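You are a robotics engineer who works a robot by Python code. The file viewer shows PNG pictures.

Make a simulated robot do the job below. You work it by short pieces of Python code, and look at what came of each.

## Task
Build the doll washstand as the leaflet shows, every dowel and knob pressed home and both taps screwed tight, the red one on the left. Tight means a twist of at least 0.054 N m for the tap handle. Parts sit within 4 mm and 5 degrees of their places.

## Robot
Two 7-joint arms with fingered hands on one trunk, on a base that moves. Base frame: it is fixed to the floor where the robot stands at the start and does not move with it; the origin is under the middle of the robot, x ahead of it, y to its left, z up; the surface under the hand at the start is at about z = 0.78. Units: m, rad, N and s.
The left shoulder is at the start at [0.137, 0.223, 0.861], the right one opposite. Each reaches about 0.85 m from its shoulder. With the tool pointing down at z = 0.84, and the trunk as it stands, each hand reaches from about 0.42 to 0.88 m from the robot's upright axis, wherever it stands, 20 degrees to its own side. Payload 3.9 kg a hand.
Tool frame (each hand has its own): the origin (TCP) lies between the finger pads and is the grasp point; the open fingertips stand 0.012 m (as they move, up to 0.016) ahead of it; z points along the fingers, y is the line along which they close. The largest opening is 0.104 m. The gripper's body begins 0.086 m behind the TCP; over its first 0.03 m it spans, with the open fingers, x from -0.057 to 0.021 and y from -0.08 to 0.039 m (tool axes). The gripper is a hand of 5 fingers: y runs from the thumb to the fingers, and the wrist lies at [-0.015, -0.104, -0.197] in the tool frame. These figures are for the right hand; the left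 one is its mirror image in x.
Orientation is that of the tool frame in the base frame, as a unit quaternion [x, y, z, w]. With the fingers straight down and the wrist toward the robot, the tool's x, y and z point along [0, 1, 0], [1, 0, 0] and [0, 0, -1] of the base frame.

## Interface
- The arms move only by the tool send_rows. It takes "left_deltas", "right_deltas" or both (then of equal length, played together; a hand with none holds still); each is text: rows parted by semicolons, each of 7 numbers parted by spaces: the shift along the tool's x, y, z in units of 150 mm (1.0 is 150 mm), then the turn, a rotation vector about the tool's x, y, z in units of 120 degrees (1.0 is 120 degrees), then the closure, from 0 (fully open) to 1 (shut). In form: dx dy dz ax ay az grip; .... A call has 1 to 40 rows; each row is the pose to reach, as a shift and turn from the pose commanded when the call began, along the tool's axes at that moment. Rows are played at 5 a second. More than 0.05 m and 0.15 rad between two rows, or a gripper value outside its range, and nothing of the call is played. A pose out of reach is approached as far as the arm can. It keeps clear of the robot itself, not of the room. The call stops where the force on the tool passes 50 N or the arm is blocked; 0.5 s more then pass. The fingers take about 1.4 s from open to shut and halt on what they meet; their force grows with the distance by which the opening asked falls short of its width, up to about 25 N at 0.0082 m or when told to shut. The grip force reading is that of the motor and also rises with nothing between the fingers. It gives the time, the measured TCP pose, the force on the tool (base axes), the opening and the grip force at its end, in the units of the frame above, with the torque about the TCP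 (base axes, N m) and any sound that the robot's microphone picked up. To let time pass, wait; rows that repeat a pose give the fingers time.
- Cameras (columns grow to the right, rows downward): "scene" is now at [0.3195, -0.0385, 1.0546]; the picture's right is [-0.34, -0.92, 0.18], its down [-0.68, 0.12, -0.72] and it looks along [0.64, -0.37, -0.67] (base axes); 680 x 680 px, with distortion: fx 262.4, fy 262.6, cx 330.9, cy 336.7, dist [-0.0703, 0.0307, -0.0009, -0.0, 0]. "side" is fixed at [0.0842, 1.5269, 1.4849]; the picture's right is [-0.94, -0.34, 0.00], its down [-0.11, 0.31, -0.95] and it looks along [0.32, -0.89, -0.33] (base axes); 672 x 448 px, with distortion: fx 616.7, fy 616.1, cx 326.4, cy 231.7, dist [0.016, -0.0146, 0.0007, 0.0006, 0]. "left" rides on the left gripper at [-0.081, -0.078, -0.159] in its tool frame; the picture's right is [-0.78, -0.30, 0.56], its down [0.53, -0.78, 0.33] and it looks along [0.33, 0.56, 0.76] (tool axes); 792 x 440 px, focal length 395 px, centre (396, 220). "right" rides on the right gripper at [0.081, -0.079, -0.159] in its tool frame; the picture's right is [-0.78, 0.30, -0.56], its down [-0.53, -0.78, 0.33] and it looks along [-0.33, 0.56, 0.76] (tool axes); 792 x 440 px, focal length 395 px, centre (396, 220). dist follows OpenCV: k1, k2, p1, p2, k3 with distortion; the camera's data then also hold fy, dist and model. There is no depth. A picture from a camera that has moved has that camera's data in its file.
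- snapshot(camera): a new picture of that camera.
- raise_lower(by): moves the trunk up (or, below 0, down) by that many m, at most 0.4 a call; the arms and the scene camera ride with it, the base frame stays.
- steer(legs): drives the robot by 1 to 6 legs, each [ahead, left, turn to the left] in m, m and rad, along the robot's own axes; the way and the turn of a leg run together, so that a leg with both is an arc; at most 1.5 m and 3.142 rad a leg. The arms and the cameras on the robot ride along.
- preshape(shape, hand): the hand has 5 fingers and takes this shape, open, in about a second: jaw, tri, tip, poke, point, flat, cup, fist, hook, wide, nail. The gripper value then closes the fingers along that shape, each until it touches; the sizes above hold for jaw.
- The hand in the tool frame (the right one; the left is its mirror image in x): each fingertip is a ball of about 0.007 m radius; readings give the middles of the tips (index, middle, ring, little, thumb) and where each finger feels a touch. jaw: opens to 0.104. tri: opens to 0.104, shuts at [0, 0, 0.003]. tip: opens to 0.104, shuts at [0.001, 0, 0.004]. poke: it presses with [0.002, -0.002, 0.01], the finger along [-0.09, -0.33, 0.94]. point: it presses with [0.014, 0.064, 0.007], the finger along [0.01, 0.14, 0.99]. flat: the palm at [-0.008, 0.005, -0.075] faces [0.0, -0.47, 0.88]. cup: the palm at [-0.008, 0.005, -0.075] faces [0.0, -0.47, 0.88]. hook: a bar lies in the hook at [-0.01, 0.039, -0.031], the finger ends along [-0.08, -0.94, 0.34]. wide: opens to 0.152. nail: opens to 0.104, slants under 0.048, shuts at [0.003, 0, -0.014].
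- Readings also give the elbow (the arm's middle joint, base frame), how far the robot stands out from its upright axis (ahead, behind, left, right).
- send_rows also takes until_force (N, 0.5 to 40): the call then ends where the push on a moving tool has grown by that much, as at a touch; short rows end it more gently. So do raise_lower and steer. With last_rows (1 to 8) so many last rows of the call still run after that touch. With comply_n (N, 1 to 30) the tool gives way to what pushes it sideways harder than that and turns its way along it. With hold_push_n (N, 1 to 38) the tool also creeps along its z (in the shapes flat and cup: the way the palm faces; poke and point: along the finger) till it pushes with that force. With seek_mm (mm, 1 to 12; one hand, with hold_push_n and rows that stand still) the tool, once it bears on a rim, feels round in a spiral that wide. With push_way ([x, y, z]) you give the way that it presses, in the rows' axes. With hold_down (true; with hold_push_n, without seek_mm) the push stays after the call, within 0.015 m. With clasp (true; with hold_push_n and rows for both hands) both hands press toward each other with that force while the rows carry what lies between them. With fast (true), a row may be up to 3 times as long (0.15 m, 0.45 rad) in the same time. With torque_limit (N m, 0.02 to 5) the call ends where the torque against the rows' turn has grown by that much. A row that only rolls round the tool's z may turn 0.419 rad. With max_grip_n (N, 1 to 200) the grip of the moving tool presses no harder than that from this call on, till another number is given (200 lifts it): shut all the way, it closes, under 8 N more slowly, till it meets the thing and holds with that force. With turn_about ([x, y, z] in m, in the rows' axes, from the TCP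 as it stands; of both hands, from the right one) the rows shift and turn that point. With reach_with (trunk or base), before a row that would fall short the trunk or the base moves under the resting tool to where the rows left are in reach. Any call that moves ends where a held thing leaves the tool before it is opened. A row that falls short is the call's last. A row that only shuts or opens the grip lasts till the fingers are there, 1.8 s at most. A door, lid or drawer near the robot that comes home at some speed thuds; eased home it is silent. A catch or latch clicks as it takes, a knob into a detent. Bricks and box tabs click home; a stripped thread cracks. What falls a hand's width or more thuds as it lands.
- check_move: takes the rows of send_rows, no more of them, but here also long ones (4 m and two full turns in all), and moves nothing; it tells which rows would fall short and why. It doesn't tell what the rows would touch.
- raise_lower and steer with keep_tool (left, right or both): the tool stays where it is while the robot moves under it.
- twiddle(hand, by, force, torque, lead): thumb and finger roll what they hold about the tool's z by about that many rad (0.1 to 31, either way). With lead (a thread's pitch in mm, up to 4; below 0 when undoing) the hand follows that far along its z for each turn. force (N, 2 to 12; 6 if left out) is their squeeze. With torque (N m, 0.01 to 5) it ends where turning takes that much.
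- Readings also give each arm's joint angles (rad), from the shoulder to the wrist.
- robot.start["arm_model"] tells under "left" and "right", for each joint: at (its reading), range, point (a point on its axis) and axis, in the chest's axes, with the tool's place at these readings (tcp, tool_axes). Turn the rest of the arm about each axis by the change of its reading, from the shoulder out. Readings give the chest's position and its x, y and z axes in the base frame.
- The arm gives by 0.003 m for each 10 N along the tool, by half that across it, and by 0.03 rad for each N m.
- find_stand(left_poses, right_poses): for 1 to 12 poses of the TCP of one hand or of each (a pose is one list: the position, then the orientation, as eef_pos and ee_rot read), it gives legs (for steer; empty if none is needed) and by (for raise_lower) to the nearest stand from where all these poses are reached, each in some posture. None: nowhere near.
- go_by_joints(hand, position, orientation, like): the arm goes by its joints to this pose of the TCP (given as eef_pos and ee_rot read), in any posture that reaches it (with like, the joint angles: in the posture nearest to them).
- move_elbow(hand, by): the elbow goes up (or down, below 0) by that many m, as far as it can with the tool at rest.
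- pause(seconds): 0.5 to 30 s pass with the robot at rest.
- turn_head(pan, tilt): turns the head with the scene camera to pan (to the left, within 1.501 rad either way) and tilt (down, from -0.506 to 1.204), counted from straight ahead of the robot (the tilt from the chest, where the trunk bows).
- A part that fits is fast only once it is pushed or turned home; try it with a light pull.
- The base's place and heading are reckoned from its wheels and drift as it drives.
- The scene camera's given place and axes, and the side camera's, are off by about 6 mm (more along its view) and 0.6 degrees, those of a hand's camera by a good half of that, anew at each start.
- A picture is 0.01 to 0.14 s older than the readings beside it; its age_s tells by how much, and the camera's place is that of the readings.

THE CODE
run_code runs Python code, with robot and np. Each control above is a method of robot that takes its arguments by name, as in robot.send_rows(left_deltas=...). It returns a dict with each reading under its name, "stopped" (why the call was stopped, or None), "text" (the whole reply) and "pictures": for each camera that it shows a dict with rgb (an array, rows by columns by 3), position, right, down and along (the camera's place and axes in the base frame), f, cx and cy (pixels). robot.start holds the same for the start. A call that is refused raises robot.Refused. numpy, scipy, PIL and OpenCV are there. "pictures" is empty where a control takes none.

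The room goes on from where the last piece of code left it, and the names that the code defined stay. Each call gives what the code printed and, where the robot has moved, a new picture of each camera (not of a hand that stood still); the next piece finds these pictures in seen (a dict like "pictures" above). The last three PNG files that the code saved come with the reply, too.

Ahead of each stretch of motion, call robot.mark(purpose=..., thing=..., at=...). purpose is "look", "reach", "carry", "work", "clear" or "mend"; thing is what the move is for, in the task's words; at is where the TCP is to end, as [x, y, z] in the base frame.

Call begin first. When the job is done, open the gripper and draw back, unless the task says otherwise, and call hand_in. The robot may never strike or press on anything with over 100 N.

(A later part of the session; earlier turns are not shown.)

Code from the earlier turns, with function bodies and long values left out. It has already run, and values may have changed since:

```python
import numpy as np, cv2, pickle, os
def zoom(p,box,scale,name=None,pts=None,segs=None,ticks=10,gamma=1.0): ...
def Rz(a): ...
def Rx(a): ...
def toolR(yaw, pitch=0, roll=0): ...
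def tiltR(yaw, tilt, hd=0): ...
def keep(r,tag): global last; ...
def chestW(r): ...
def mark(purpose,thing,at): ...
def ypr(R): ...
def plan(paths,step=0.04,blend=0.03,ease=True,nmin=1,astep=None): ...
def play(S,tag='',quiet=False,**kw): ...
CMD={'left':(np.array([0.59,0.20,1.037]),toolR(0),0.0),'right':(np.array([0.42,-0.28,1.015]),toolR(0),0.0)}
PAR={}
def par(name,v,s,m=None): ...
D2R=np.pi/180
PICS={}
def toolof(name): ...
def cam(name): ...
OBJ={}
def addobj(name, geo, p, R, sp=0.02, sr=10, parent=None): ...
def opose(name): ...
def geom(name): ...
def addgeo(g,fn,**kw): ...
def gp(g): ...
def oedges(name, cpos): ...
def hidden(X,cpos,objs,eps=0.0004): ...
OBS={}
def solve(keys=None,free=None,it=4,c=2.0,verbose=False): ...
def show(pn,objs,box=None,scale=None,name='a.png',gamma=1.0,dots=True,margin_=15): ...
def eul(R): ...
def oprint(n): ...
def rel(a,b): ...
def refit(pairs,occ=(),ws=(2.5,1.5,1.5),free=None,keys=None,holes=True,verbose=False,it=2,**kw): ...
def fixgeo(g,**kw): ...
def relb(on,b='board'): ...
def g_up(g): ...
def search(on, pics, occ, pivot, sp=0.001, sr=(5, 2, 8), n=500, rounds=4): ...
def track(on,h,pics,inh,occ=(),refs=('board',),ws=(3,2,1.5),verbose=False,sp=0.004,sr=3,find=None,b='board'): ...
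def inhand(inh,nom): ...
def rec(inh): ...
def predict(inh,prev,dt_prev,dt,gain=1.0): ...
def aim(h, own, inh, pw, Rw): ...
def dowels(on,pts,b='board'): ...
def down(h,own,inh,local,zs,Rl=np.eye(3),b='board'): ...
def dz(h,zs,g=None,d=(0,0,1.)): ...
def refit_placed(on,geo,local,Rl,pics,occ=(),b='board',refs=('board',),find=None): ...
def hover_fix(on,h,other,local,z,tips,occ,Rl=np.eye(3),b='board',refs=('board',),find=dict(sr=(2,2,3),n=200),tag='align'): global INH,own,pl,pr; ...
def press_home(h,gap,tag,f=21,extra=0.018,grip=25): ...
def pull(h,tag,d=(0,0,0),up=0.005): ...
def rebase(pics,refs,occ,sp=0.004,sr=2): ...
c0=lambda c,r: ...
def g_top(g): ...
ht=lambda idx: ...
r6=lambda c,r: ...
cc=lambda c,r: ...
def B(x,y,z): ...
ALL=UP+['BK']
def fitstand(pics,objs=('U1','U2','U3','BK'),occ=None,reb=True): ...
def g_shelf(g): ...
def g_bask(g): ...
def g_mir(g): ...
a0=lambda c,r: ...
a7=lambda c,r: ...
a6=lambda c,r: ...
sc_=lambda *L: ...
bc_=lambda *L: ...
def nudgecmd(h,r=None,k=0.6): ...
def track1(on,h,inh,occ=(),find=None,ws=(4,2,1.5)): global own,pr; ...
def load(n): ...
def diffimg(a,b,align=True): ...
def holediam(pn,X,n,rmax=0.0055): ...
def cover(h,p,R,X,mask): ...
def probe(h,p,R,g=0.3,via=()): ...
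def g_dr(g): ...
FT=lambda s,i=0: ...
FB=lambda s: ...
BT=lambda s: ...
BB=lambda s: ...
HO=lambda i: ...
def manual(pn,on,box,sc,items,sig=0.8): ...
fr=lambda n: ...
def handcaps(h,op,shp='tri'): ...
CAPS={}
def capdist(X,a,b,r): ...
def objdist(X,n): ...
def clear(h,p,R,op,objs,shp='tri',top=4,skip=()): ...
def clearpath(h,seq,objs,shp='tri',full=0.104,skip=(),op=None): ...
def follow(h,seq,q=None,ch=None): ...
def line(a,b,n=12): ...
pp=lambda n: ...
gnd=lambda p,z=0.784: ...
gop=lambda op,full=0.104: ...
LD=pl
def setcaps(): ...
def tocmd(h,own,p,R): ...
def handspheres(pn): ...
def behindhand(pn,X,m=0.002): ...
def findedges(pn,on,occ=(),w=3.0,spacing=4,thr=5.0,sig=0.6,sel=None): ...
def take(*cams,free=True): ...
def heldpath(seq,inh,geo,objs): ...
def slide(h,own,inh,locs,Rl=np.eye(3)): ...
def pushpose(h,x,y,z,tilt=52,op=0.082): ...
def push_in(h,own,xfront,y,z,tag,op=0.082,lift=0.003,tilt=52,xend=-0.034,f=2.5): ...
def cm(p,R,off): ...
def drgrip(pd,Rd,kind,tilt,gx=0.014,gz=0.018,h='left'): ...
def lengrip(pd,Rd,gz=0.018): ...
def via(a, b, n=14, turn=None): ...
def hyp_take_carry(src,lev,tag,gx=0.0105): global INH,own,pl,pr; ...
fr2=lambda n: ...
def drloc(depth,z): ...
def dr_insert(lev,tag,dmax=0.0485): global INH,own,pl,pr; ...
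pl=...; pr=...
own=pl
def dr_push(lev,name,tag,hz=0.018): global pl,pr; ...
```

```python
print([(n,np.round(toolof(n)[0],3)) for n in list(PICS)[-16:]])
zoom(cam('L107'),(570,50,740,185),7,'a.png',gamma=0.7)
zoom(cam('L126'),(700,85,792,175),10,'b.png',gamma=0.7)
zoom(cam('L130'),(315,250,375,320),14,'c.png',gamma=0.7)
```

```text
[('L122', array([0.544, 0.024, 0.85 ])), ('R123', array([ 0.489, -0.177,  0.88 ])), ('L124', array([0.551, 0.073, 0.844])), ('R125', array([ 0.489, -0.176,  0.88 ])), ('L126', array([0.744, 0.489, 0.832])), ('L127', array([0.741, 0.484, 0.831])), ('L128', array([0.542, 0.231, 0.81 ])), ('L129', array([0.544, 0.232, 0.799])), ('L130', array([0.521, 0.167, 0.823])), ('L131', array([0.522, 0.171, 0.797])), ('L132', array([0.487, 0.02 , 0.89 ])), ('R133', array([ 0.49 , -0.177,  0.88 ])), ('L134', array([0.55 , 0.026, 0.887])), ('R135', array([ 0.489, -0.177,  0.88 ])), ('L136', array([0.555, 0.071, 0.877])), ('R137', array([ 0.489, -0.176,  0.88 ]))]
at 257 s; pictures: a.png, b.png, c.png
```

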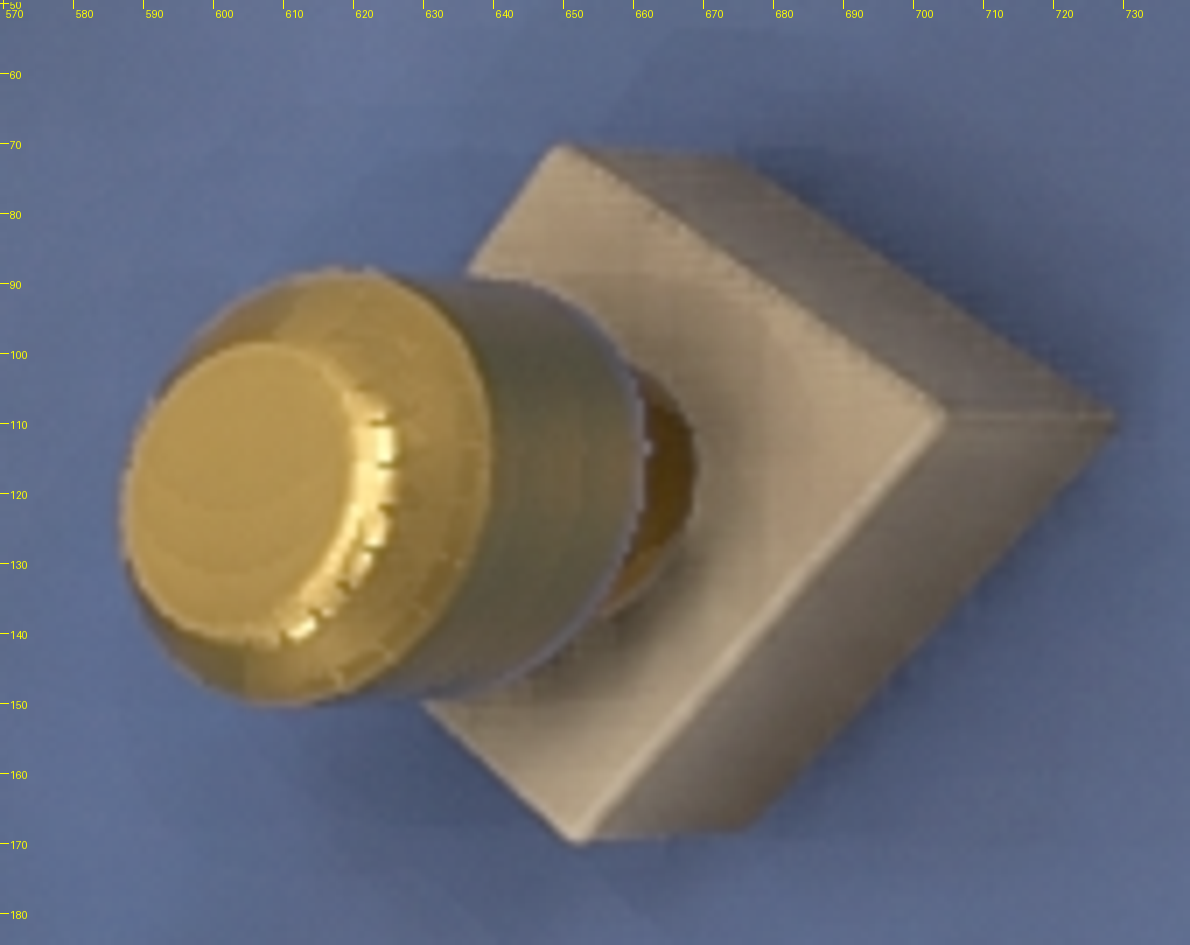

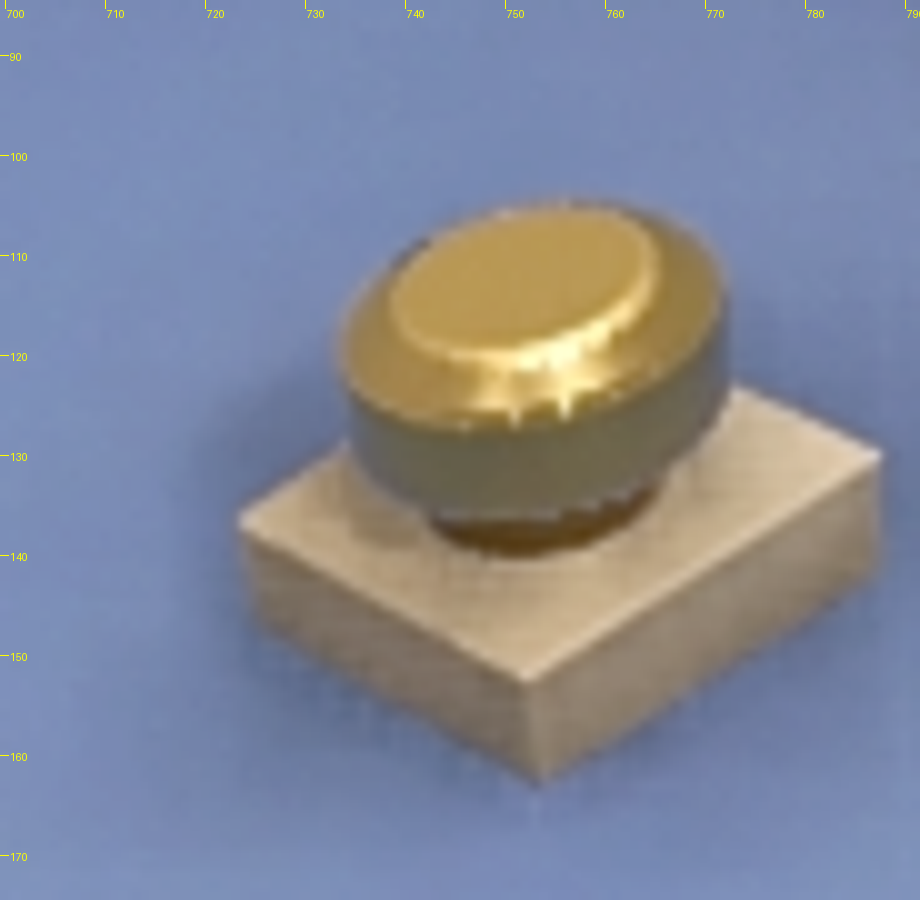

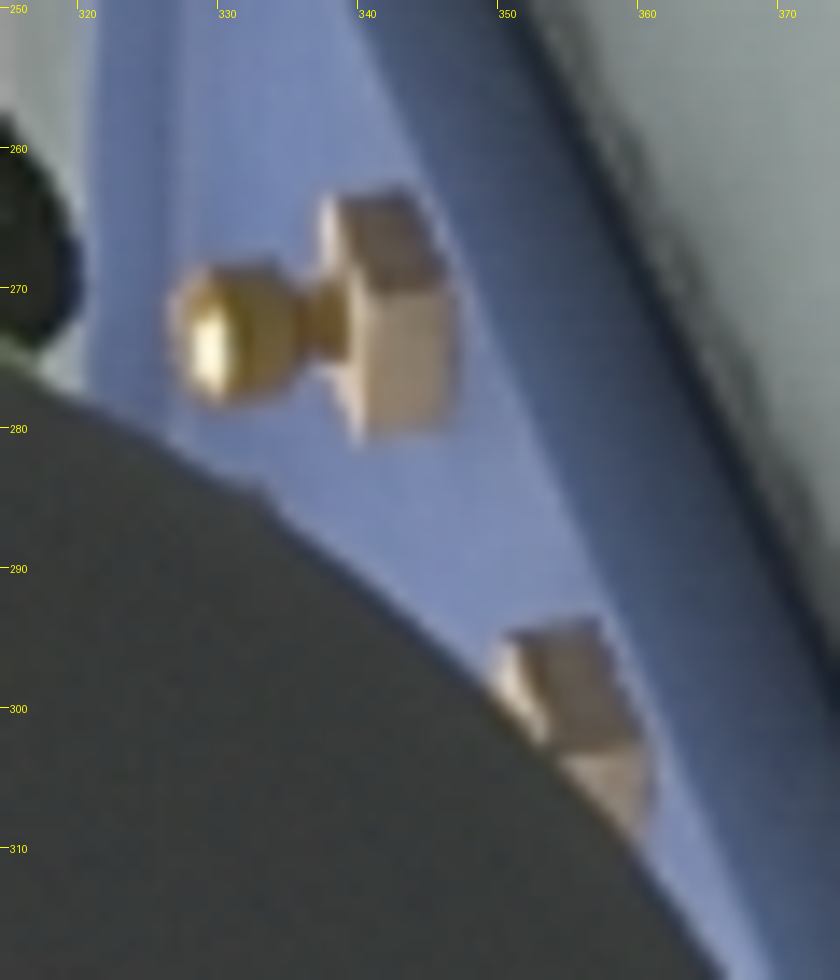

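```python
src='''
if '_oedges0' not in globals(): _oedges0=oedges; _hidden0=hidden; _objdist0=objdist
def oedges(name,cpos):
    g=geom(name); out=[]
    if any(k in g for k in ('boxes','cyls','rings','balls')): out.append(_oedges0(name,cpos))
    p,R=opose(name); cl=R.T@(cpos-p); t=np.linspace(0,2*np.pi,33); E=[]
    for prof in g.get('lathe',[]):
        for i,(r,z) in enumerate(prof):
            if r<1e-6 or i in g.get('noring',()): continue
            Pn=np.c_[r*np.cos(t),r*np.sin(t),np.full(33,z)]; E.append(np.stack([Pn[:-1],Pn[1:]],1))
        a0=np.arctan2(cl[1],cl[0]); rho=np.hypot(cl[0],cl[1])
        for (r1,z1),(r2,z2) in zip(prof,prof[1:]):
            if abs(z2-z1)<1e-6: continue
            rc=r1+(r2-r1)*(cl[2]-z1)/(z2-z1); da=np.arccos(np.clip(rc/rho,-1,1))
            for s in (1,-1):
                u=np.array([np.cos(a0+s*da),np.sin(a0+s*da),0]); a=u*r1+[0,0,z1]; b=u*r2+[0,0,z2]
                E.append(np.array([[a,b if abs(rc/rho)<1 else a+1e-9]]))
    if E: out.append(np.concatenate(E)@R.T+p)
    return np.concatenate(out)
def inlathe(x,prof,eps):
    pr=np.array(prof); zz=pr[:,1]+np.arange(len(pr))*1e-8
    return (x[...,2]>pr[0,1]+eps)&(x[...,2]<pr[-1,1]-eps)&(np.hypot(x[...,0],x[...,1])<np.interp(x[...,2],zz,pr[:,0])-eps)
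def hidden(X,cpos,objs,eps=0.0004):
    objs=[o for o in objs if o in OBJ]; hid=_hidden0(X,cpos,objs,eps)
    for n in objs:
        g=geom(n)
        if 'lathe' not in g: continue
        p,R=opose(n); x=(X-p)@R; c=R.T@(cpos-p); d=c-x; L=np.linalg.norm(d,axis=1,keepdims=True); d=d/L
        for prof in g['lathe']:
            pr=np.array(prof); ctr=np.array([0,0,(pr[0,1]+pr[-1,1])/2]); rad=np.hypot(pr[:,0].max(),(pr[-1,1]-pr[0,1])/2)
            t0=((ctr-x)*d).sum(1); near=np.linalg.norm(x+d*t0[:,None]-ctr,axis=1)<rad
            if not near.any(): continue
            ts=t0[near,None]+np.linspace(-rad,rad,90)[None]; Q=x[near,None]+d[near,None]*ts[...,None]
            hid[near]|=(inlathe(Q,prof,0.00005)&(ts>0.0001)).any(1)
    return hid
def objdist(X,n):
    if n in OBJ and 'lathe' in geom(n):
        g=geom(n); p,R=opose(n); x=(X-p)@R; q=np.c_[np.hypot(x[:,0],x[:,1]),x[:,2],np.zeros(len(x))]; out=[]
        for prof in g['lathe']:
            pr=[(0,prof[0][1])]+list(prof)+[(0,prof[-1][1])]
            out.append(np.min([capdist(q,(*a,0),(*b,0),0) for a,b in zip(pr,pr[1:])],0)*np.where(inlathe(x,prof,0),-1,1))
        if any(k in g for k in ('boxes','cyls','balls','occl')): out.append(_objdist0(X,n))
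        return np.min(out,0)
    return _objdist0(X,n)
def g_knob(g): return dict(lathe=[[(g['rp'],-g['lp']),(g['rp'],0),(g['rn'],0),(g['rn'],g['z1']),(g['R'],g['z2']),(g['R'],g['z3']),(g['rt'],g['z4'])]])
def g_hold(g): return dict(boxes=[((-g['a']/2,-g['a']/2,-g['h']),(g['a']/2,g['a']/2,0))])
'''
open('lib9.py','w').write(src); exec(src)
addgeo('knob',g_knob,rp=(1.8,0.3),lp=(5,0.5),rn=(3.3,0.7),z1=(4,1),z2=(6,1),z3=(11,1),z4=(13,1),R=(6,0.6),rt=(4,0.6))
addgeo('khold',g_hold,a=(16,1.5),h=(6.5,1))
for k in ('k1','k2','k3'):
    p=pp(k); addobj('H'+k,'khold',[p[0],p[1],0.790],Rz(-3),[0.004,0.004,0.001],[0.05,0.05,5]); addobj('K'+k,'knob',[0,0,0],np.eye(3),[0.0003,0.0003,1e-5],[0.5,0.5,1e-4],parent='H'+k)
hc=lambda sx,sy,b=0:(lambda g:(sx*g['a']/2,sy*g['a']/2,-b*g['h']))
ktop=lambda g:(0,0,g['z4'])
manual('L107','Hk3',(570,50),7,[(hc(-1,-1),(947,415)),(hc(-1,-1,1),(1118,420)),(hc(1,-1),(560,143)),(hc(-1,1),(577,846)),(hc(-1,1,1),(750,828))],sig=0.6)
manual('L107','Kk3',(570,50),7,[(ktop,(243,492))],sig=0.8)
manual(LD,'Hk3',(550,0),5.5,[(hc(1,-1),(1084,457)),(hc(-1,1),(1086,912))],sig=0.6); manual(LD,'Kk3',(550,0),5.5,[(ktop,(903,685))],sig=0.8)
manual(LD,'Hk2',(550,0),5.5,[(hc(-1,-1),(479,92)),(hc(-1,-1,1),(568,102)),(hc(-1,1),(327,338))],sig=0.6); manual(LD,'Kk2',(550,0),5.5,[(ktop,(162,146))],sig=0.8)
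manual('L126','Hk1',(700,85),10,[(hc(-1,1),(527,684)),(hc(-1,1,1),(541,790)),(hc(1,1),(236,520)),(hc(-1,-1),(883,455))],sig=0.6); manual('L126','Kk1',(700,85),10,[(ktop,(522,281))],sig=0.8)
KK=['Hk1','Hk2','Hk3','Kk1','Kk2','Kk3']
frk=lambda n:n in ('geo:knob','geo:khold') or n[4:] in KK
solve([k for k in OBS if k[1] in KK],free=frk,it=5,verbose=True); print(gp('knob'),gp('khold')); [oprint(n) for n in KK[:3]]
show('L107',['Hk3','Kk3'],name='a.png',gamma=0.7); show('L126',['Hk1','Kk1'],name='b.png',gamma=0.7)
```

```text
('L107', 'Hk3', 'p') 10 med 0.32 px, >1px: 0
('L107', 'Kk3', 'p') 2 med 0.47 px, >1px: 0
('L104', 'Hk3', 'p') 4 med 3.26 px, >1px: 3
('L104', 'Kk3', 'p') 2 med 3.31 px, >1px: 2
('L104', 'Hk2', 'p') 6 med 0.16 px, >1px: 0
('L104', 'Kk2', 'p') 2 med 0.08 px, >1px: 0
('L126', 'Hk1', 'p') 8 med 0.12 px, >1px: 0
('L126', 'Kk1', 'p') 2 med 0.09 px, >1px: 0
{'rp': 1.8, 'lp': 5.0, 'rn': 3.3, 'z1': 4.0, 'z2': 6.0, 'z3': 11.0, 'z4': 13.22, 'R': 6.0, 'rt': 4.0} {'a': 14.75, 'h': 7.56}
Hk1 [742.7 322.1 790. ] rpy [-0.    0.   -0.29] sd [0.61 0.49 0.91] [0.05 0.05 0.79]
Hk2 [688.  325.5 790.1] rpy [-0.   -0.   -0.42] sd [0.73 0.28 0.85] [0.05 0.05 1.11]
Hk3 [632.3 325.5 788.3] rpy [-0.    0.    0.11] sd [0.36 0.24 0.62] [0.05 0.05 0.36]
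a.png box (572, 55, 744, 185) scale 7.558
b.png box (707, 90, 792, 178) scale 11.364
at 257 s; pictures: a.png, b.png
```

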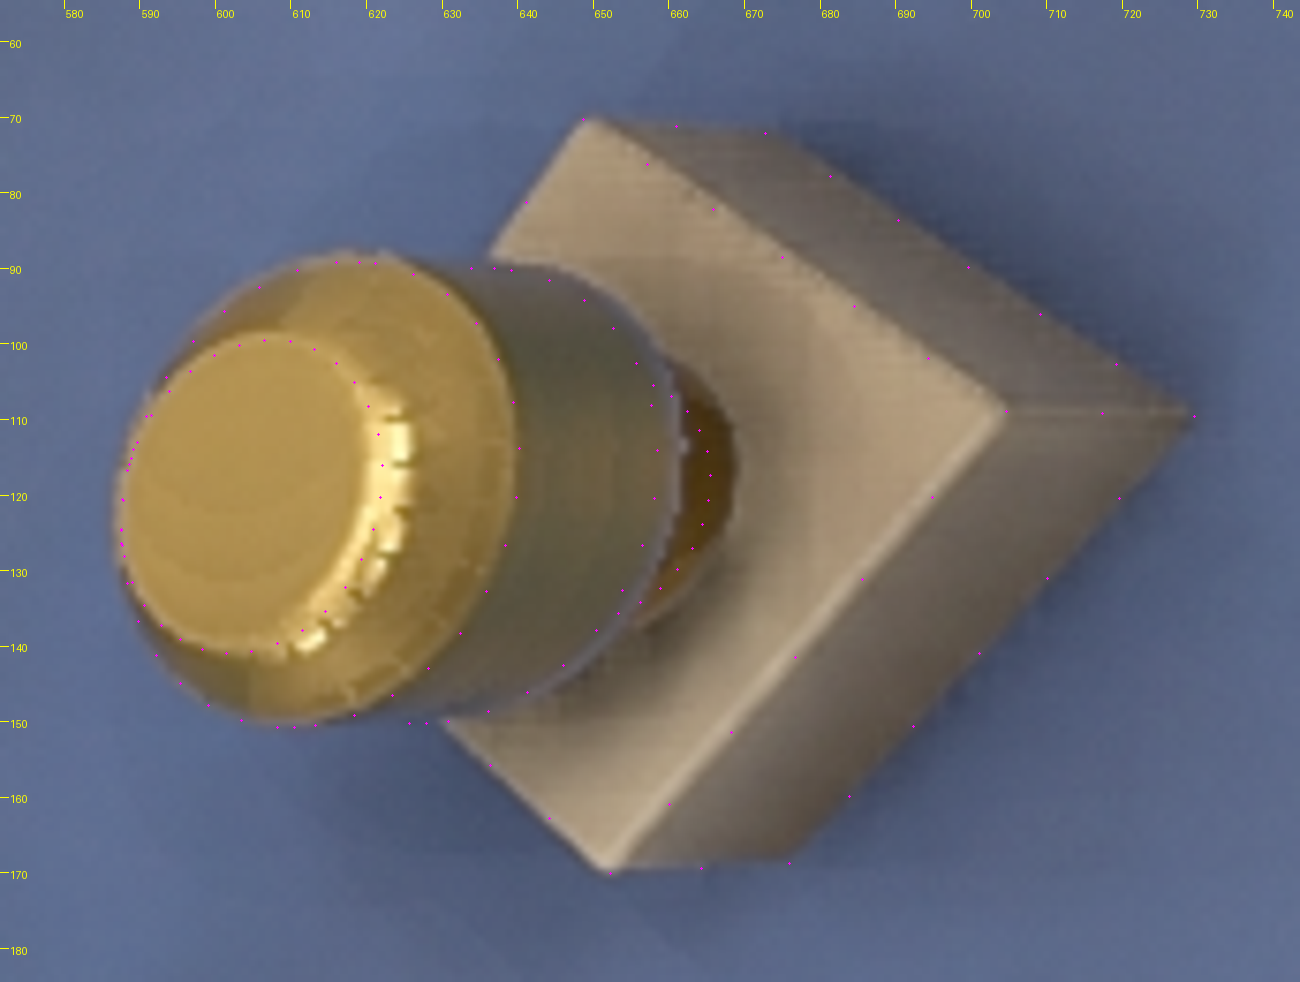

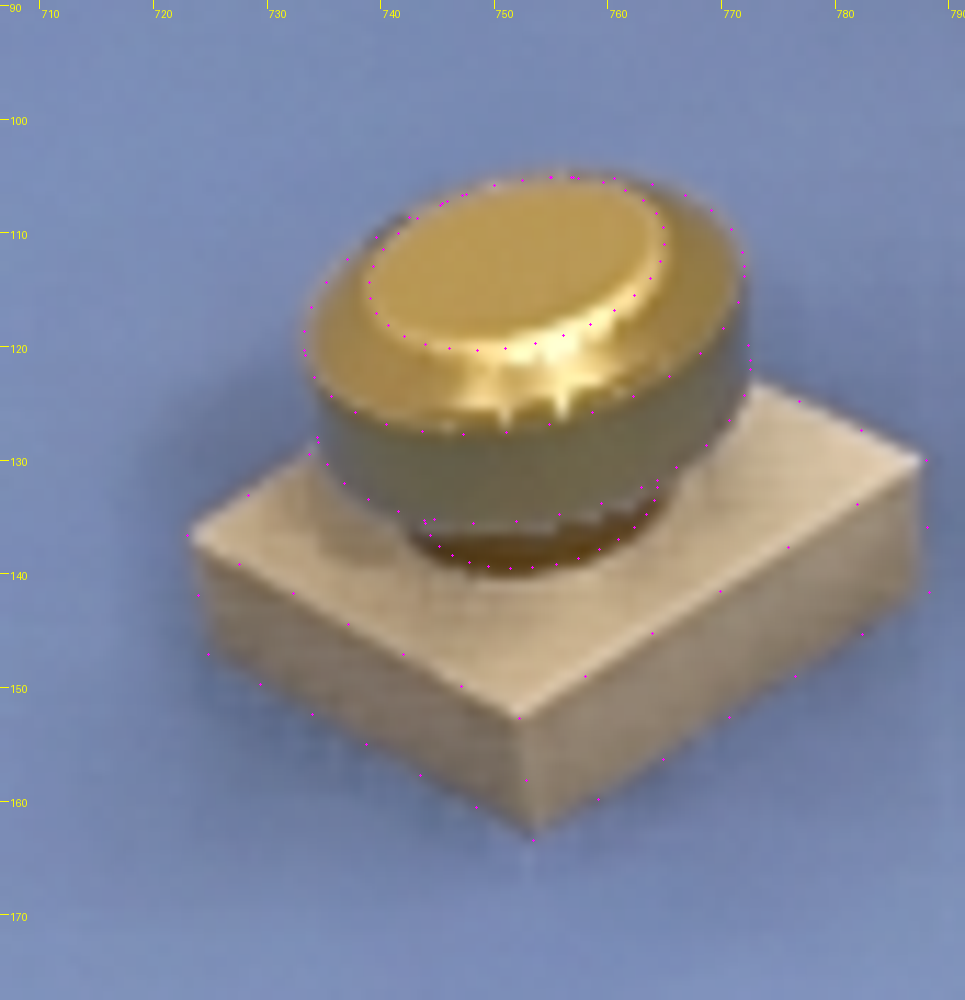

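```python
prs=[('L107','Hk3'),('L107','Kk3'),(LD,'Hk3'),(LD,'Kk3'),(LD,'Hk2'),(LD,'Kk2'),('L126','Hk1'),('L126','Kk1'),('L127','Hk1'),('L127','Kk1'),('L107','Hk2'),('L107','Kk2')]
for p_ in ('L107',LD): PICS[p_]['mask']=np.zeros((440,792),bool)
frk2=lambda n:frk(n) or n.startswith('pic:')
solve([k for k in OBS if k[1] in KK]+[(LD,'d2','e')],free=frk2,it=4)
for w in (4,2.5,1.5):
    for p_,o in prs: findedges(p_,o,KK,w=w,spacing=3,thr=4)
    solve([k for k in OBS if k[1] in KK]+[(LD,'d2','e')],free=frk2,it=3)
print(gp('knob'),gp('khold')); [oprint(n) for n in KK]
def knobtool(pk,Rk,beta,zc=0.0095):
    # Rk: knob frame (z from peg to head, its y along the closing axis); tool z leans beta from the peg's direction toward the index side
    R=Rk@tiltR(90,beta,0); return pk+Rk@[0,0,zc]-R@np.array([-0.001,-0.002,0.0035]),R
def holeR(phi): 
    return opose('board')[1]@Rx(phi)@np.array([[0,0,-1],[0,-1,0],[-1,0,0.]]).T
print(np.linalg.det(holeR(0)), np.round(knobtool(np.zeros(3),holeR(0),35)[1],2), np.round(opose('board')[1]@tiltR(-90,55),2))
ch=chestW(last)
for beta in (20,25,30,35,40):
    for phi in (0,15,30,45):
        s=''
        for lev in (0.001,0.0385,0.0765):
            p,R=knobtool(B(-0.0385,0.039,lev+0.0149),holeR(phi),beta); c_=clear('left',p,R,0.012,['board','table','TOP','U2','U3'],'tip',top=1)[0]
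            f=follow('left',line(CMD['left'],(p,R),6)); s+=' | %s m%.2f e%.2f'%(c_,f[1],f[4])
        print(beta,phi,s)
```

```text
{'rp': 1.8, 'lp': 5.0, 'rn': 3.9, 'z1': 3.61, 'z2': 5.16, 'z3': 11.29, 'z4': 13.29, 'R': 5.98, 'rt': 4.11} {'a': 14.75, 'h': 7.7}
Hk1 [742.6 322.7 789.1] rpy [ 0.01  0.   -0.44] sd [0.8  0.69 0.79] [0.05 0.05 0.31]
Hk2 [687.8 325.6 790.3] rpy [ 0.   -0.01 -0.32] sd [0.5  0.22 0.55] [0.05 0.05 0.34]
Hk3 [632.1 325.8 790.7] rpy [ 0.02  0.01 -0.28] sd [0.26 0.22 0.53] [0.05 0.05 0.14]
Kk1 [742.6 322.7 789.1] rpy [ 0.32  0.45 -0.44] sd [0.09 0.07 0.01] [0.3  0.33 0.  ]
Kk2 [687.9 325.6 790.3] rpy [-0.05 -0.07 -0.32] sd [0.1  0.06 0.01] [0.27 0.33 0.  ]
Kk3 [632.1 325.8 790.7] rpy [ 0.04 -0.31 -0.28] sd [0.06 0.05 0.01] [0.22 0.25 0.  ]
1.0000000000000002 [[ 0.57  0.05  0.82]
 [ 0.03 -1.    0.04]
 [ 0.82 -0.   -0.57]] [[ 0.57  0.05  0.82]
 [ 0.03 -1.    0.04]
 [ 0.82 -0.   -0.57]]
20 0  | (-16.7, 'table', 'cam') m0.45 e0.86 | (14.0, 'U2', 'i1') m0.43 e0.88 | (9.6, 'TOP', 'thumb') m0.41 e0.90
20 15  | (3.7, 'board', 'i1') m0.45 e0.89 | (14.3, 'U2', 'i1') m0.44 e0.91 | (6.4, 'TOP', 'thumb') m0.42 e0.94
20 30  | (-0.7, 'board', 'i1') m0.45 e0.92 | (14.5, 'U2', 'i1') m0.45 e0.94 | (3.6, 'TOP', 'thumb') m0.44 e0.95
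20 45  | (-5.3, 'board', 'i1') m0.46 e0.95 | (15.8, 'U2', 'i1') m0.45 e0.95 | (1.5, 'TOP', 'thumb') m0.45 e0.96
25 0  | (-0.3, 'table', 'cam') m0.45 e0.87 | (13.9, 'U2', 'i1') m0.44 e0.89 | (9.2, 'TOP', 'thumb') m0.42 e0.92
25 15  | (3.7, 'board', 'i1') m0.45 e0.90 | (14.1, 'U2', 'i1') m0.45 e0.93 | (5.9, 'TOP', 'thumb') m0.44 e0.95
25 30  | (-0.1, 'board', 'i1') m0.46 e0.93 | (14.4, 'U2', 'i1') m0.45 e0.95 | (3.3, 'TOP', 'thumb') m0.45 e0.95
25 45  | (-5.1, 'board', 'i1') m0.46 e0.95 | (15.4, 'U2', 'i1') m0.46 e0.96 | (1.2, 'TOP', 'thumb') m0.46 e0.96
30 0  | (7.6, 'board', 'i1') m0.46 e0.89 | (13.8, 'U2', 'i1') m0.45 e0.91 | (8.6, 'TOP', 'thumb') m0.44 e0.93
30 15  | (3.7, 'board', 'i1') m0.46 e0.92 | (13.9, 'U2', 'i1') m0.46 e0.94 | (5.3, 'TOP', 'thumb') m0.45 e0.95
30 30  | (0.2, 'board', 'i1') m0.46 e0.94 | (14.2, 'U2', 'i1') m0.46 e0.95 | (2.8, 'TOP', 'thumb') m0.46 e0.96
30 45  | (-4.8, 'board', 'i1') m0.47 e0.95 | (15.1, 'U2', 'i1') m0.46 e0.96 | (0.9, 'TOP', 'thumb') m0.46 e0.96
35 0  | (7.6, 'board', 'i1') m0.46 e0.90 | (8.7, 'TOP', 'l3') m0.46 e0.92 | (7.9, 'TOP', 'thumb') m0.45 e0.94
35 15  | (3.7, 'board', 'i1') m0.46 e0.93 | (8.8, 'TOP', 'l3') m0.46 e0.95 | (4.6, 'TOP', 'thumb') m0.46 e0.95
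35 30  | (0.2, 'board', 'i1') m0.47 e0.95 | (11.9, 'TOP', 'l2') m0.46 e0.95 | (2.2, 'TOP', 'thumb') m0.46 e0.96
35 45  | (-4.4, 'board', 'i1') m0.47 e0.95 | (14.7, 'U2', 'i1') m0.47 e0.96 | (0.6, 'TOP', 'thumb') m0.46 e0.96
40 0  | (7.6, 'board', 'i1') m0.47 e0.91 | (3.1, 'TOP', 'l3') m0.46 e0.93 | (7.0, 'TOP', 'thumb') m0.46 e0.95
40 15  | (3.8, 'board', 'i1') m0.47 e0.94 | (3.1, 'TOP', 'l3') m0.47 e0.95 | (4.0, 'TOP', 'thumb') m0.46 e0.96
40 30  | (0.3, 'board', 'i1') m0.47 e0.95 | (6.2, 'TOP', 'l2') m0.47 e0.96 | (1.6, 'TOP', 'thumb') m0.47 e0.96
40 45  | (-4.0, 'board', 'i2') m0.48 e0.96 | (10.0, 'TOP', 'l2') m0.47 e0.96 | (0.2, 'TOP', 'thumb') m0.42 e0.96
at 257 s; pictures: none, as the robot has not moved
```

```python
fixgeo('khold',**gp('khold')); fixgeo('knob',**{k:v for k,v in gp('knob').items() if k not in ('rp','lp','z1')})
# the small parts lie about 1.5 mm farther left and out than first triangulated
for k in ('k1','k2','k3'): CAPS.pop(k,None)
SM=['Hk1','Hk2','Hk3','Kk1','Kk2','Kk3','red','blue','cup','spout','basin','table']
BETA=29
ins=knobtool(B(-0.0485,0.039,0.016),holeR(8),BETA)
for k in ('k3','k2','k1'):
    pk,_=opose('K'+k)
    for yaw in (-60,-45,-30,-15,0,15,30,45,60,75):
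        p,R=knobtool(pk,Rz(yaw-90+180)@np.diag([1,1,1]),BETA)
        hd=ypr(R)[0]; f=follow('left',line(CMD['left'],(p,R),14))
        print(k,'hd %.0f'%hd,np.round(R[:,2],2),clear('left',p,R,0.026,[o for o in SM if o not in ('K'+k,)],'tip',top=3),f[:2],f[4])
```

```text
k3 hd 120 [ 0.42  0.24 -0.87] [(5.0, 'Hk3', 'thumb'), (7.9, 'table', 'thumb'), (14.8, 'spout', 'i3')] (np.float64(0.1557), 0.0) 0.98
k3 hd 135 [ 0.34  0.34 -0.87] [(4.3, 'Hk3', 'thumb'), (7.9, 'table', 'thumb'), (24.1, 'spout', 'i2')] (np.float64(0.0486), 0.0) 0.98
k3 hd 150 [ 0.24  0.42 -0.87] [(4.6, 'Hk3', 'thumb'), (7.9, 'table', 'thumb'), (26.2, 'Hk2', 'thumb')] (np.float64(0.0269), 0.0) 0.98
k3 hd 165 [ 0.13  0.47 -0.87] [(5.8, 'Hk3', 'thumb'), (7.9, 'table', 'thumb'), (22.7, 'Kk2', 'thumb')] (np.float64(0.0492), 0.01) 0.98
k3 hd 180 [ 0.    0.48 -0.87] [(6.4, 'Hk3', 'thumb'), (7.9, 'table', 'thumb'), (17.1, 'Kk2', 'thumb2')] (np.float64(0.048), 0.0) 0.98
k3 hd -165 [-0.13  0.47 -0.87] [(6.2, 'Hk3', 'thumb'), (7.9, 'table', 'thumb'), (14.1, 'Kk2', 'thumb2')] (np.float64(0.0717), 0.0) 0.98
k3 hd -150 [-0.24  0.42 -0.87] [(5.0, 'Hk3', 'thumb'), (7.9, 'table', 'thumb'), (14.6, 'Kk2', 'thumb2')] (np.float64(0.0878), 0.0) 0.98
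k3 hd -135 [-0.34  0.34 -0.87] [(4.3, 'Hk3', 'thumb'), (7.9, 'table', 'thumb'), (18.6, 'Kk2', 'thumb2')] (np.float64(0.0964), 0.0) 0.97
k3 hd -120 [-0.42  0.24 -0.87] [(4.6, 'Hk3', 'thumb'), (7.9, 'table', 'thumb'), (23.1, 'Kk2', 'r2')] (np.float64(0.0951), 0.0) 0.97
k3 hd -105 [-0.47  0.13 -0.87] [(5.7, 'Hk3', 'thumb'), (7.9, 'table', 'thumb'), (15.4, 'Kk2', 'l2')] (np.float64(0.0915), 0.0) 0.97
k2 hd 120 [ 0.42  0.24 -0.87] [(5.0, 'Hk2', 'thumb'), (7.5, 'table', 'thumb'), (8.2, 'Kk3', 'r3')] (np.float64(0.1581), 0.0) 0.98
k2 hd 135 [ 0.34  0.34 -0.87] [(4.3, 'Hk2', 'thumb'), (7.5, 'table', 'thumb'), (13.3, 'Kk3', 'r3')] (np.float64(0.0985), 0.0) 0.98
k2 hd 150 [ 0.24  0.42 -0.87] [(4.7, 'Hk2', 'thumb'), (7.5, 'table', 'thumb'), (15.8, 'Kk3', 'i2')] (np.float64(0.0682), 0.0) 0.98
k2 hd 165 [ 0.13  0.47 -0.87] [(5.8, 'Hk2', 'thumb'), (7.5, 'table', 'thumb'), (12.3, 'Kk3', 'i2')] (np.float64(0.0878), 0.06) 0.98
k2 hd 180 [ 0.    0.48 -0.87] [(6.5, 'Hk2', 'thumb'), (7.5, 'table', 'thumb'), (13.2, 'Kk3', 'i2')] (np.float64(0.0952), 0.0) 0.98
k2 hd -165 [-0.13  0.47 -0.87] [(6.2, 'Hk2', 'thumb'), (7.5, 'table', 'thumb'), (13.7, 'Kk1', 'thumb2')] (np.float64(0.1132), 0.0) 0.98
k2 hd -150 [-0.24  0.42 -0.87] [(5.1, 'Hk2', 'thumb'), (7.5, 'table', 'thumb'), (15.0, 'Kk1', 'thumb2')] (np.float64(0.1287), 0.0) 0.98
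k2 hd -135 [-0.34  0.34 -0.87] [(4.3, 'Hk2', 'thumb'), (7.5, 'table', 'thumb'), (19.5, 'Kk1', 'thumb2')] (np.float64(0.1371), 0.0) 0.97
k2 hd -120 [-0.42  0.24 -0.87] [(4.6, 'Hk2', 'thumb'), (7.5, 'table', 'thumb'), (21.7, 'Kk1', 'r2')] (np.float64(0.1427), 0.01) 0.97
k2 hd -105 [-0.47  0.13 -0.87] [(5.7, 'Hk2', 'thumb'), (7.5, 'table', 'thumb'), (15.1, 'Kk1', 'l2')] (np.float64(0.1426), 0.02) 0.97
k1 hd 120 [ 0.42  0.24 -0.87] [(5.0, 'Hk1', 'thumb'), (6.3, 'table', 'thumb'), (7.6, 'Kk2', 'r3')] (np.float64(0.1657), 0.0) 0.98
k1 hd 135 [ 0.34  0.34 -0.87] [(4.3, 'Hk1', 'thumb'), (6.3, 'table', 'thumb'), (14.0, 'Kk2', 'r3')] (np.float64(0.1495), 0.02) 0.98
k1 hd 150 [ 0.24  0.42 -0.87] [(4.6, 'Hk1', 'thumb'), (6.3, 'table', 'thumb'), (13.6, 'Kk2', 'i2')] (np.float64(0.1494), 0.0) 0.98
k1 hd 165 [ 0.13  0.47 -0.87] [(5.8, 'Hk1', 'thumb'), (6.3, 'table', 'thumb'), (10.8, 'Kk2', 'i2')] (np.float64(0.1375), 0.0) 0.98
k1 hd 180 [ 0.    0.48 -0.87] [(6.3, 'table', 'thumb'), (6.4, 'Hk1', 'thumb'), (12.5, 'Kk2', 'i2')] (np.float64(0.1435), 0.0) 0.98
k1 hd -165 [-0.13  0.47 -0.87] [(6.1, 'Hk1', 'thumb'), (6.3, 'table', 'thumb'), (18.0, 'Kk2', 'i2')] (np.float64(0.1601), 0.0) 0.98
k1 hd -150 [-0.24  0.42 -0.87] [(5.0, 'Hk1', 'thumb'), (6.3, 'table', 'thumb'), (22.4, 'Hk2', 'i1')] (np.float64(0.1735), 0.0) 0.98
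k1 hd -135 [-0.34  0.34 -0.87] [(4.3, 'Hk1', 'thumb'), (6.3, 'table', 'thumb'), (26.6, 'Hk2', 'i1')] (np.float64(0.1857), 0.01) 0.98
k1 hd -120 [-0.42  0.24 -0.87] [(4.6, 'Hk1', 'thumb'), (6.3, 'table', 'thumb'), (31.9, 'Hk2', 'i1')] (np.float64(0.1799), 0.08) 0.97
k1 hd -105 [-0.47  0.13 -0.87] [(5.7, 'Hk1', 'thumb'), (6.3, 'table', 'thumb'), (27.8, 'cup', 'thumb2')] (np.float64(0.1789), 0.21) 0.97
at 257 s; pictures: none, as the robot has not moved
```

```python
for k in ('k3','k2','k1'):
    pk,_=opose('K'+k)
    for hd in (-45,-30,-15,0,15,30,45,60,75,90):
        p,R=knobtool(pk,Rz(hd-90),BETA)
        f=follow('left',via(CMD['left'],(p,R),14,ypr(R)[0]+87))
        print(k,'hd %.0f'%ypr(R)[0],np.round(R[:,2],2),clear('left',p,R,0.026,[o for o in SM if o not in ('K'+k,'H'+k,'table')],'tip',top=2),f[:2],f[4])
OBJ['BKv']=dict(OBJ['BK']); par('obj:BKv',np.zeros(6),1e-6); OBJ['BKv'].update(p=np.array([0.044,0,0.0003]),R=np.eye(3),parent='board')
STAND=['board','U1','U2','U3','TOP','BKv']
def backpose(y,z,yaw,pit,rol,op):
    R=opose('board')[1]@toolR(yaw,pit,rol); tips=np.array([[0.0075,op/2+0.007,0.004],[-0.0095,op/2+0.007,0.004]])@R.T
    p=B(0.047+0.0065,y,z)-tips[np.argmin(tips@opose('board')[1][:,0])]; return p,R
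res=[]
for op in (0.06,0.08,0.1):
  for yaw in (0,10,20):
    for pit in (-15,-20,-25,-30):
      for rol in (0,-10,10,-20,20):
        for z in (0.098,0.094):
            p,R=backpose(0.025,z,yaw,pit,rol,op); c_=clear('right',p,R,op,['TOP'],top=1)[0]
            if c_[0]>1.5:
                f=follow('right',line(CMD['right'],(p,R),10))
                if f[0]<0.001: res.append((f[1],op,yaw,pit,rol,z,c_,np.round(R[:,2],2),f[2]))
res.sort(key=lambda t:-t[0]); print(len(res))
for x in res[:25]: print(x)
```

```text
k3 hd -45 [-0.34 -0.34 -0.87] [(5.3, 'spout', 'thumb2'), (10.9, 'blue', 'l2')] (np.float64(0.0175), 0.35) 0.96
k3 hd -30 [-0.24 -0.42 -0.87] [(-0.6, 'spout', 'thumb3'), (2.5, 'blue', 'l2')] (np.float64(0.0001), 0.49) 0.96
k3 hd -15 [-0.13 -0.47 -0.87] [(-1.0, 'blue', 'l3'), (0.0, 'spout', 'thumb3')] (np.float64(0.0), 0.49) 0.95
k3 hd 0 [ 0.   -0.48 -0.87] [(-0.7, 'blue', 'l3'), (7.6, 'spout', 'thumb3')] (np.float64(0.0), 0.48) 0.94
k3 hd 15 [ 0.13 -0.47 -0.87] [(-7.3, 'spout', 'l1'), (13.4, 'blue', 'l3')] (np.float64(0.0), 0.48) 0.93
k3 hd 30 [ 0.24 -0.42 -0.87] [(-7.4, 'spout', 'palm'), (23.4, 'Hk2', 'i1')] (np.float64(0.0), 0.48) 0.91
k3 hd 45 [ 0.34 -0.34 -0.87] [(-8.9, 'spout', 'r3'), (18.4, 'basin', 'l2')] (np.float64(0.0), 0.47) 0.89
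k3 hd 60 [ 0.42 -0.24 -0.87] [(-2.7, 'spout', 'r3'), (8.8, 'basin', 'l2')] (np.float64(0.0001), 0.47) 0.87
k3 hd 75 [ 0.47 -0.13 -0.87] [(5.9, 'basin', 'l2'), (7.8, 'spout', 'i3')] (np.float64(0.0001), 0.35) 0.86
k3 hd 90 [ 0.48  0.   -0.87] [(0.8, 'basin', 'l3'), (3.8, 'spout', 'i3')] (np.float64(0.0001), 0.17) 0.86
k2 hd -45 [-0.34 -0.34 -0.87] [(11.0, 'red', 'l2'), (15.8, 'Kk1', 'r3')] (np.float64(0.0617), 0.0) 0.96
k2 hd -30 [-0.24 -0.42 -0.87] [(2.3, 'red', 'l2'), (14.8, 'Kk1', 'i2')] (np.float64(0.0291), 0.0) 0.96
k2 hd -15 [-0.13 -0.47 -0.87] [(-1.0, 'red', 'l3'), (12.2, 'Kk1', 'i2')] (np.float64(0.0001), 0.43) 0.96
k2 hd 0 [ 0.   -0.48 -0.87] [(-1.2, 'red', 'l3'), (7.5, 'blue', 'l2')] (np.float64(0.0), 0.5) 0.95
k2 hd 15 [ 0.13 -0.47 -0.87] [(-1.3, 'blue', 'l2'), (12.8, 'red', 'l3')] (np.float64(0.0), 0.5) 0.93
k2 hd 30 [ 0.24 -0.42 -0.87] [(-4.2, 'blue', 'l3'), (14.1, 'Kk3', 'thumb2')] (np.float64(0.0), 0.49) 0.91
k2 hd 45 [ 0.34 -0.34 -0.87] [(-3.0, 'blue', 'l3'), (14.0, 'spout', 'palm')] (np.float64(0.0), 0.49) 0.9
k2 hd 60 [ 0.42 -0.24 -0.87] [(3.3, 'spout', 'palm'), (10.7, 'blue', 'r3')] (np.float64(0.0001), 0.48) 0.88
k2 hd 75 [ 0.47 -0.13 -0.87] [(-3.0, 'spout', 'palm'), (14.7, 'Kk3', 'l2')] (np.float64(0.0001), 0.45) 0.88
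k2 hd 90 [ 0.48  0.   -0.87] [(11.6, 'Kk3', 'l2'), (12.6, 'spout', 'palm')] (np.float64(0.0001), 0.32) 0.88
k1 hd -45 [-0.34 -0.34 -0.87] [(11.7, 'cup', 'l2'), (20.0, 'red', 'thumb2')] (np.float64(0.1085), 0.26) 0.96
k1 hd -30 [-0.24 -0.42 -0.87] [(4.3, 'cup', 'l1'), (22.2, 'red', 'thumb2')] (np.float64(0.0776), 0.15) 0.96
k1 hd -15 [-0.13 -0.47 -0.87] [(-0.2, 'cup', 'l3'), (20.1, 'Kk2', 'thumb2')] (np.float64(0.04), 0.09) 0.96
k1 hd 0 [ 0.   -0.48 -0.87] [(0.1, 'cup', 'l3'), (7.6, 'red', 'l2')] (np.float64(0.0019), 0.09) 0.96
k1 hd 15 [ 0.13 -0.47 -0.87] [(-0.3, 'red', 'l2'), (12.0, 'Kk2', 'thumb2')] (np.float64(0.0), 0.51) 0.95
k1 hd 30 [ 0.24 -0.42 -0.87] [(-4.2, 'red', 'l3'), (13.4, 'Kk2', 'thumb2')] (np.float64(0.0), 0.51) 0.93
k1 hd 45 [ 0.34 -0.34 -0.87] [(-1.8, 'red', 'l3'), (18.1, 'Kk2', 'thumb2')] (np.float64(0.0), 0.5) 0.91
k1 hd 60 [ 0.42 -0.24 -0.87] [(13.0, 'red', 'r3'), (16.0, 'blue', 'palm')] (np.float64(0.0), 0.5) 0.91
k1 hd 75 [ 0.47 -0.13 -0.87] [(12.9, 'Kk2', 'l2'), (20.8, 'blue', 'palm')] (np.float64(0.0001), 0.5) 0.91
k1 hd 90 [ 0.48  0.   -0.87] [(10.7, 'Kk2', 'l2'), (20.1, 'red', 'i3')] (np.float64(0.0001), 0.43) 0.92
69
(0.42, 0.08, 20, -25, 20, 0.098, (2.5, 'TOP', 'i1'), array([-0.5 ,  0.16, -0.85]), array([ 1.75,  0.08, -1.33,  0.67,  1.63, -1.46,  0.36]))
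(0.42, 0.1, 20, -20, 20, 0.094, (1.6, 'TOP', 'i2'), array([-0.43,  0.19, -0.88]), array([ 1.7 ,  0.22, -1.32,  0.95,  1.58, -1.37,  0.47]))
(0.42, 0.1, 20, -25, 20, 0.094, (3.0, 'TOP', 'i2'), array([-0.5 ,  0.16, -0.85]), array([ 1.74,  0.13, -1.34,  0.76,  1.63, -1.46,  0.41]))
(0.41, 0.08, 0, -30, 20, 0.094, (3.7, 'TOP', 'i1'), array([-0.49,  0.32, -0.81]), array([ 1.73,  0.05, -1.28,  0.72,  1.5 , -1.49,  0.8 ]))
(0.41, 0.08, 10, -25, 20, 0.098, (2.3, 'TOP', 'i1'), array([-0.46,  0.24, -0.85]), array([ 1.72,  0.15, -1.31,  0.84,  1.54, -1.43,  0.63]))
(0.41, 0.08, 20, -25, 10, 0.098, (1.9, 'TOP', 'i1'), array([-0.45, -0.  , -0.89]), array([ 1.78,  0.02, -1.36,  0.65,  1.53, -1.5 ,  0.31]))
(0.41, 0.08, 20, -25, 10, 0.094, (4.3, 'TOP', 'i2'), array([-0.45, -0.  , -0.89]), array([ 1.77,  0.02, -1.36,  0.65,  1.52, -1.49,  0.31]))
(0.41, 0.1, 10, -25, 20, 0.094, (2.3, 'TOP', 'i2'), array([-0.46,  0.24, -0.85]), array([ 1.71,  0.18, -1.31,  0.92,  1.54, -1.43,  0.67]))
(0.41, 0.1, 20, -25, 10, 0.094, (2.2, 'TOP', 'i2'), array([-0.45, -0.  , -0.89]), array([ 1.77,  0.07, -1.36,  0.75,  1.52, -1.5 ,  0.36]))
(0.41, 0.1, 20, -30, 20, 0.094, (4.2, 'TOP', 'i2'), array([-0.57,  0.13, -0.81]), array([ 1.77,  0.01, -1.35,  0.5 ,  1.66, -1.55,  0.3 ]))
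(0.4, 0.08, 0, -20, 20, 0.094, (1.9, 'TOP', 'thumb'), array([-0.34,  0.32, -0.88]), array([ 1.66,  0.19, -1.25,  1.06,  1.34, -1.38,  0.96]))
(0.4, 0.08, 0, -25, 10, 0.094, (3.6, 'TOP', 'i1'), array([-0.43,  0.15, -0.89]), array([ 1.74,  0.02, -1.3 ,  0.79,  1.36, -1.52,  0.78]))
(0.4, 0.08, 0, -25, 20, 0.094, (2.8, 'TOP', 'i1'), array([-0.42,  0.32, -0.85]), array([ 1.7 ,  0.13, -1.27,  0.91,  1.43, -1.43,  0.89]))
(0.4, 0.08, 10, -25, 10, 0.098, (2.0, 'TOP', 'i1'), array([-0.45,  0.07, -0.89]), array([ 1.76,  0.06, -1.33,  0.76,  1.45, -1.5 ,  0.56]))
(0.4, 0.08, 10, -25, 10, 0.094, (4.3, 'TOP', 'i2'), array([-0.45,  0.07, -0.89]), array([ 1.75,  0.06, -1.34,  0.76,  1.45, -1.5 ,  0.56]))
(0.4, 0.08, 10, -30, 20, 0.094, (2.3, 'TOP', 'i1'), array([-0.54,  0.23, -0.81]), array([ 1.76, -0.  , -1.31,  0.57,  1.59, -1.51,  0.54]))
(0.4, 0.1, 0, -30, 20, 0.094, (2.7, 'TOP', 'm2'), array([-0.49,  0.32, -0.81]), array([ 1.73,  0.08, -1.28,  0.8 ,  1.5 , -1.5 ,  0.85]))
(0.4, 0.1, 10, -25, 10, 0.094, (2.0, 'TOP', 'i2'), array([-0.45,  0.07, -0.89]), array([ 1.75,  0.1 , -1.33,  0.85,  1.45, -1.51,  0.6 ]))
(0.4, 0.1, 20, -30, 20, 0.098, (2.0, 'TOP', 'i1'), array([-0.57,  0.13, -0.81]), array([ 1.78,  0.  , -1.35,  0.5 ,  1.67, -1.55,  0.3 ]))
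(0.39, 0.1, 0, -25, 10, 0.094, (1.6, 'TOP', 'm2'), array([-0.43,  0.15, -0.89]), array([ 1.74,  0.05, -1.3 ,  0.86,  1.36, -1.54,  0.83]))
(0.39, 0.1, 10, -25, 0, 0.094, (1.6, 'TOP', 'i2'), array([-0.41, -0.1 , -0.91]), array([ 1.78,  0.01, -1.37,  0.78,  1.36, -1.58,  0.52]))
(0.39, 0.1, 10, -30, 10, 0.094, (3.4, 'TOP', 'i2'), array([-0.52,  0.06, -0.85]), array([ 1.78, -0.01, -1.35,  0.61,  1.51, -1.58,  0.49]))
(0.37, 0.08, 10, -25, 0, 0.098, (1.7, 'TOP', 'i1'), array([-0.41, -0.1 , -0.91]), array([ 1.79, -0.03, -1.37,  0.68,  1.36, -1.56,  0.47]))
(0.37, 0.08, 10, -25, 0, 0.094, (3.9, 'TOP', 'i2'), array([-0.41, -0.1 , -0.91]), array([ 1.78, -0.03, -1.37,  0.69,  1.35, -1.56,  0.48]))
(0.37, 0.08, 20, -25, 0, 0.094, (3.5, 'TOP', 'i2'), array([-0.39, -0.17, -0.91]), array([ 1.79, -0.03, -1.39,  0.65,  1.42, -1.53,  0.27]))
at 257 s; pictures: none, as the robot has not moved
```

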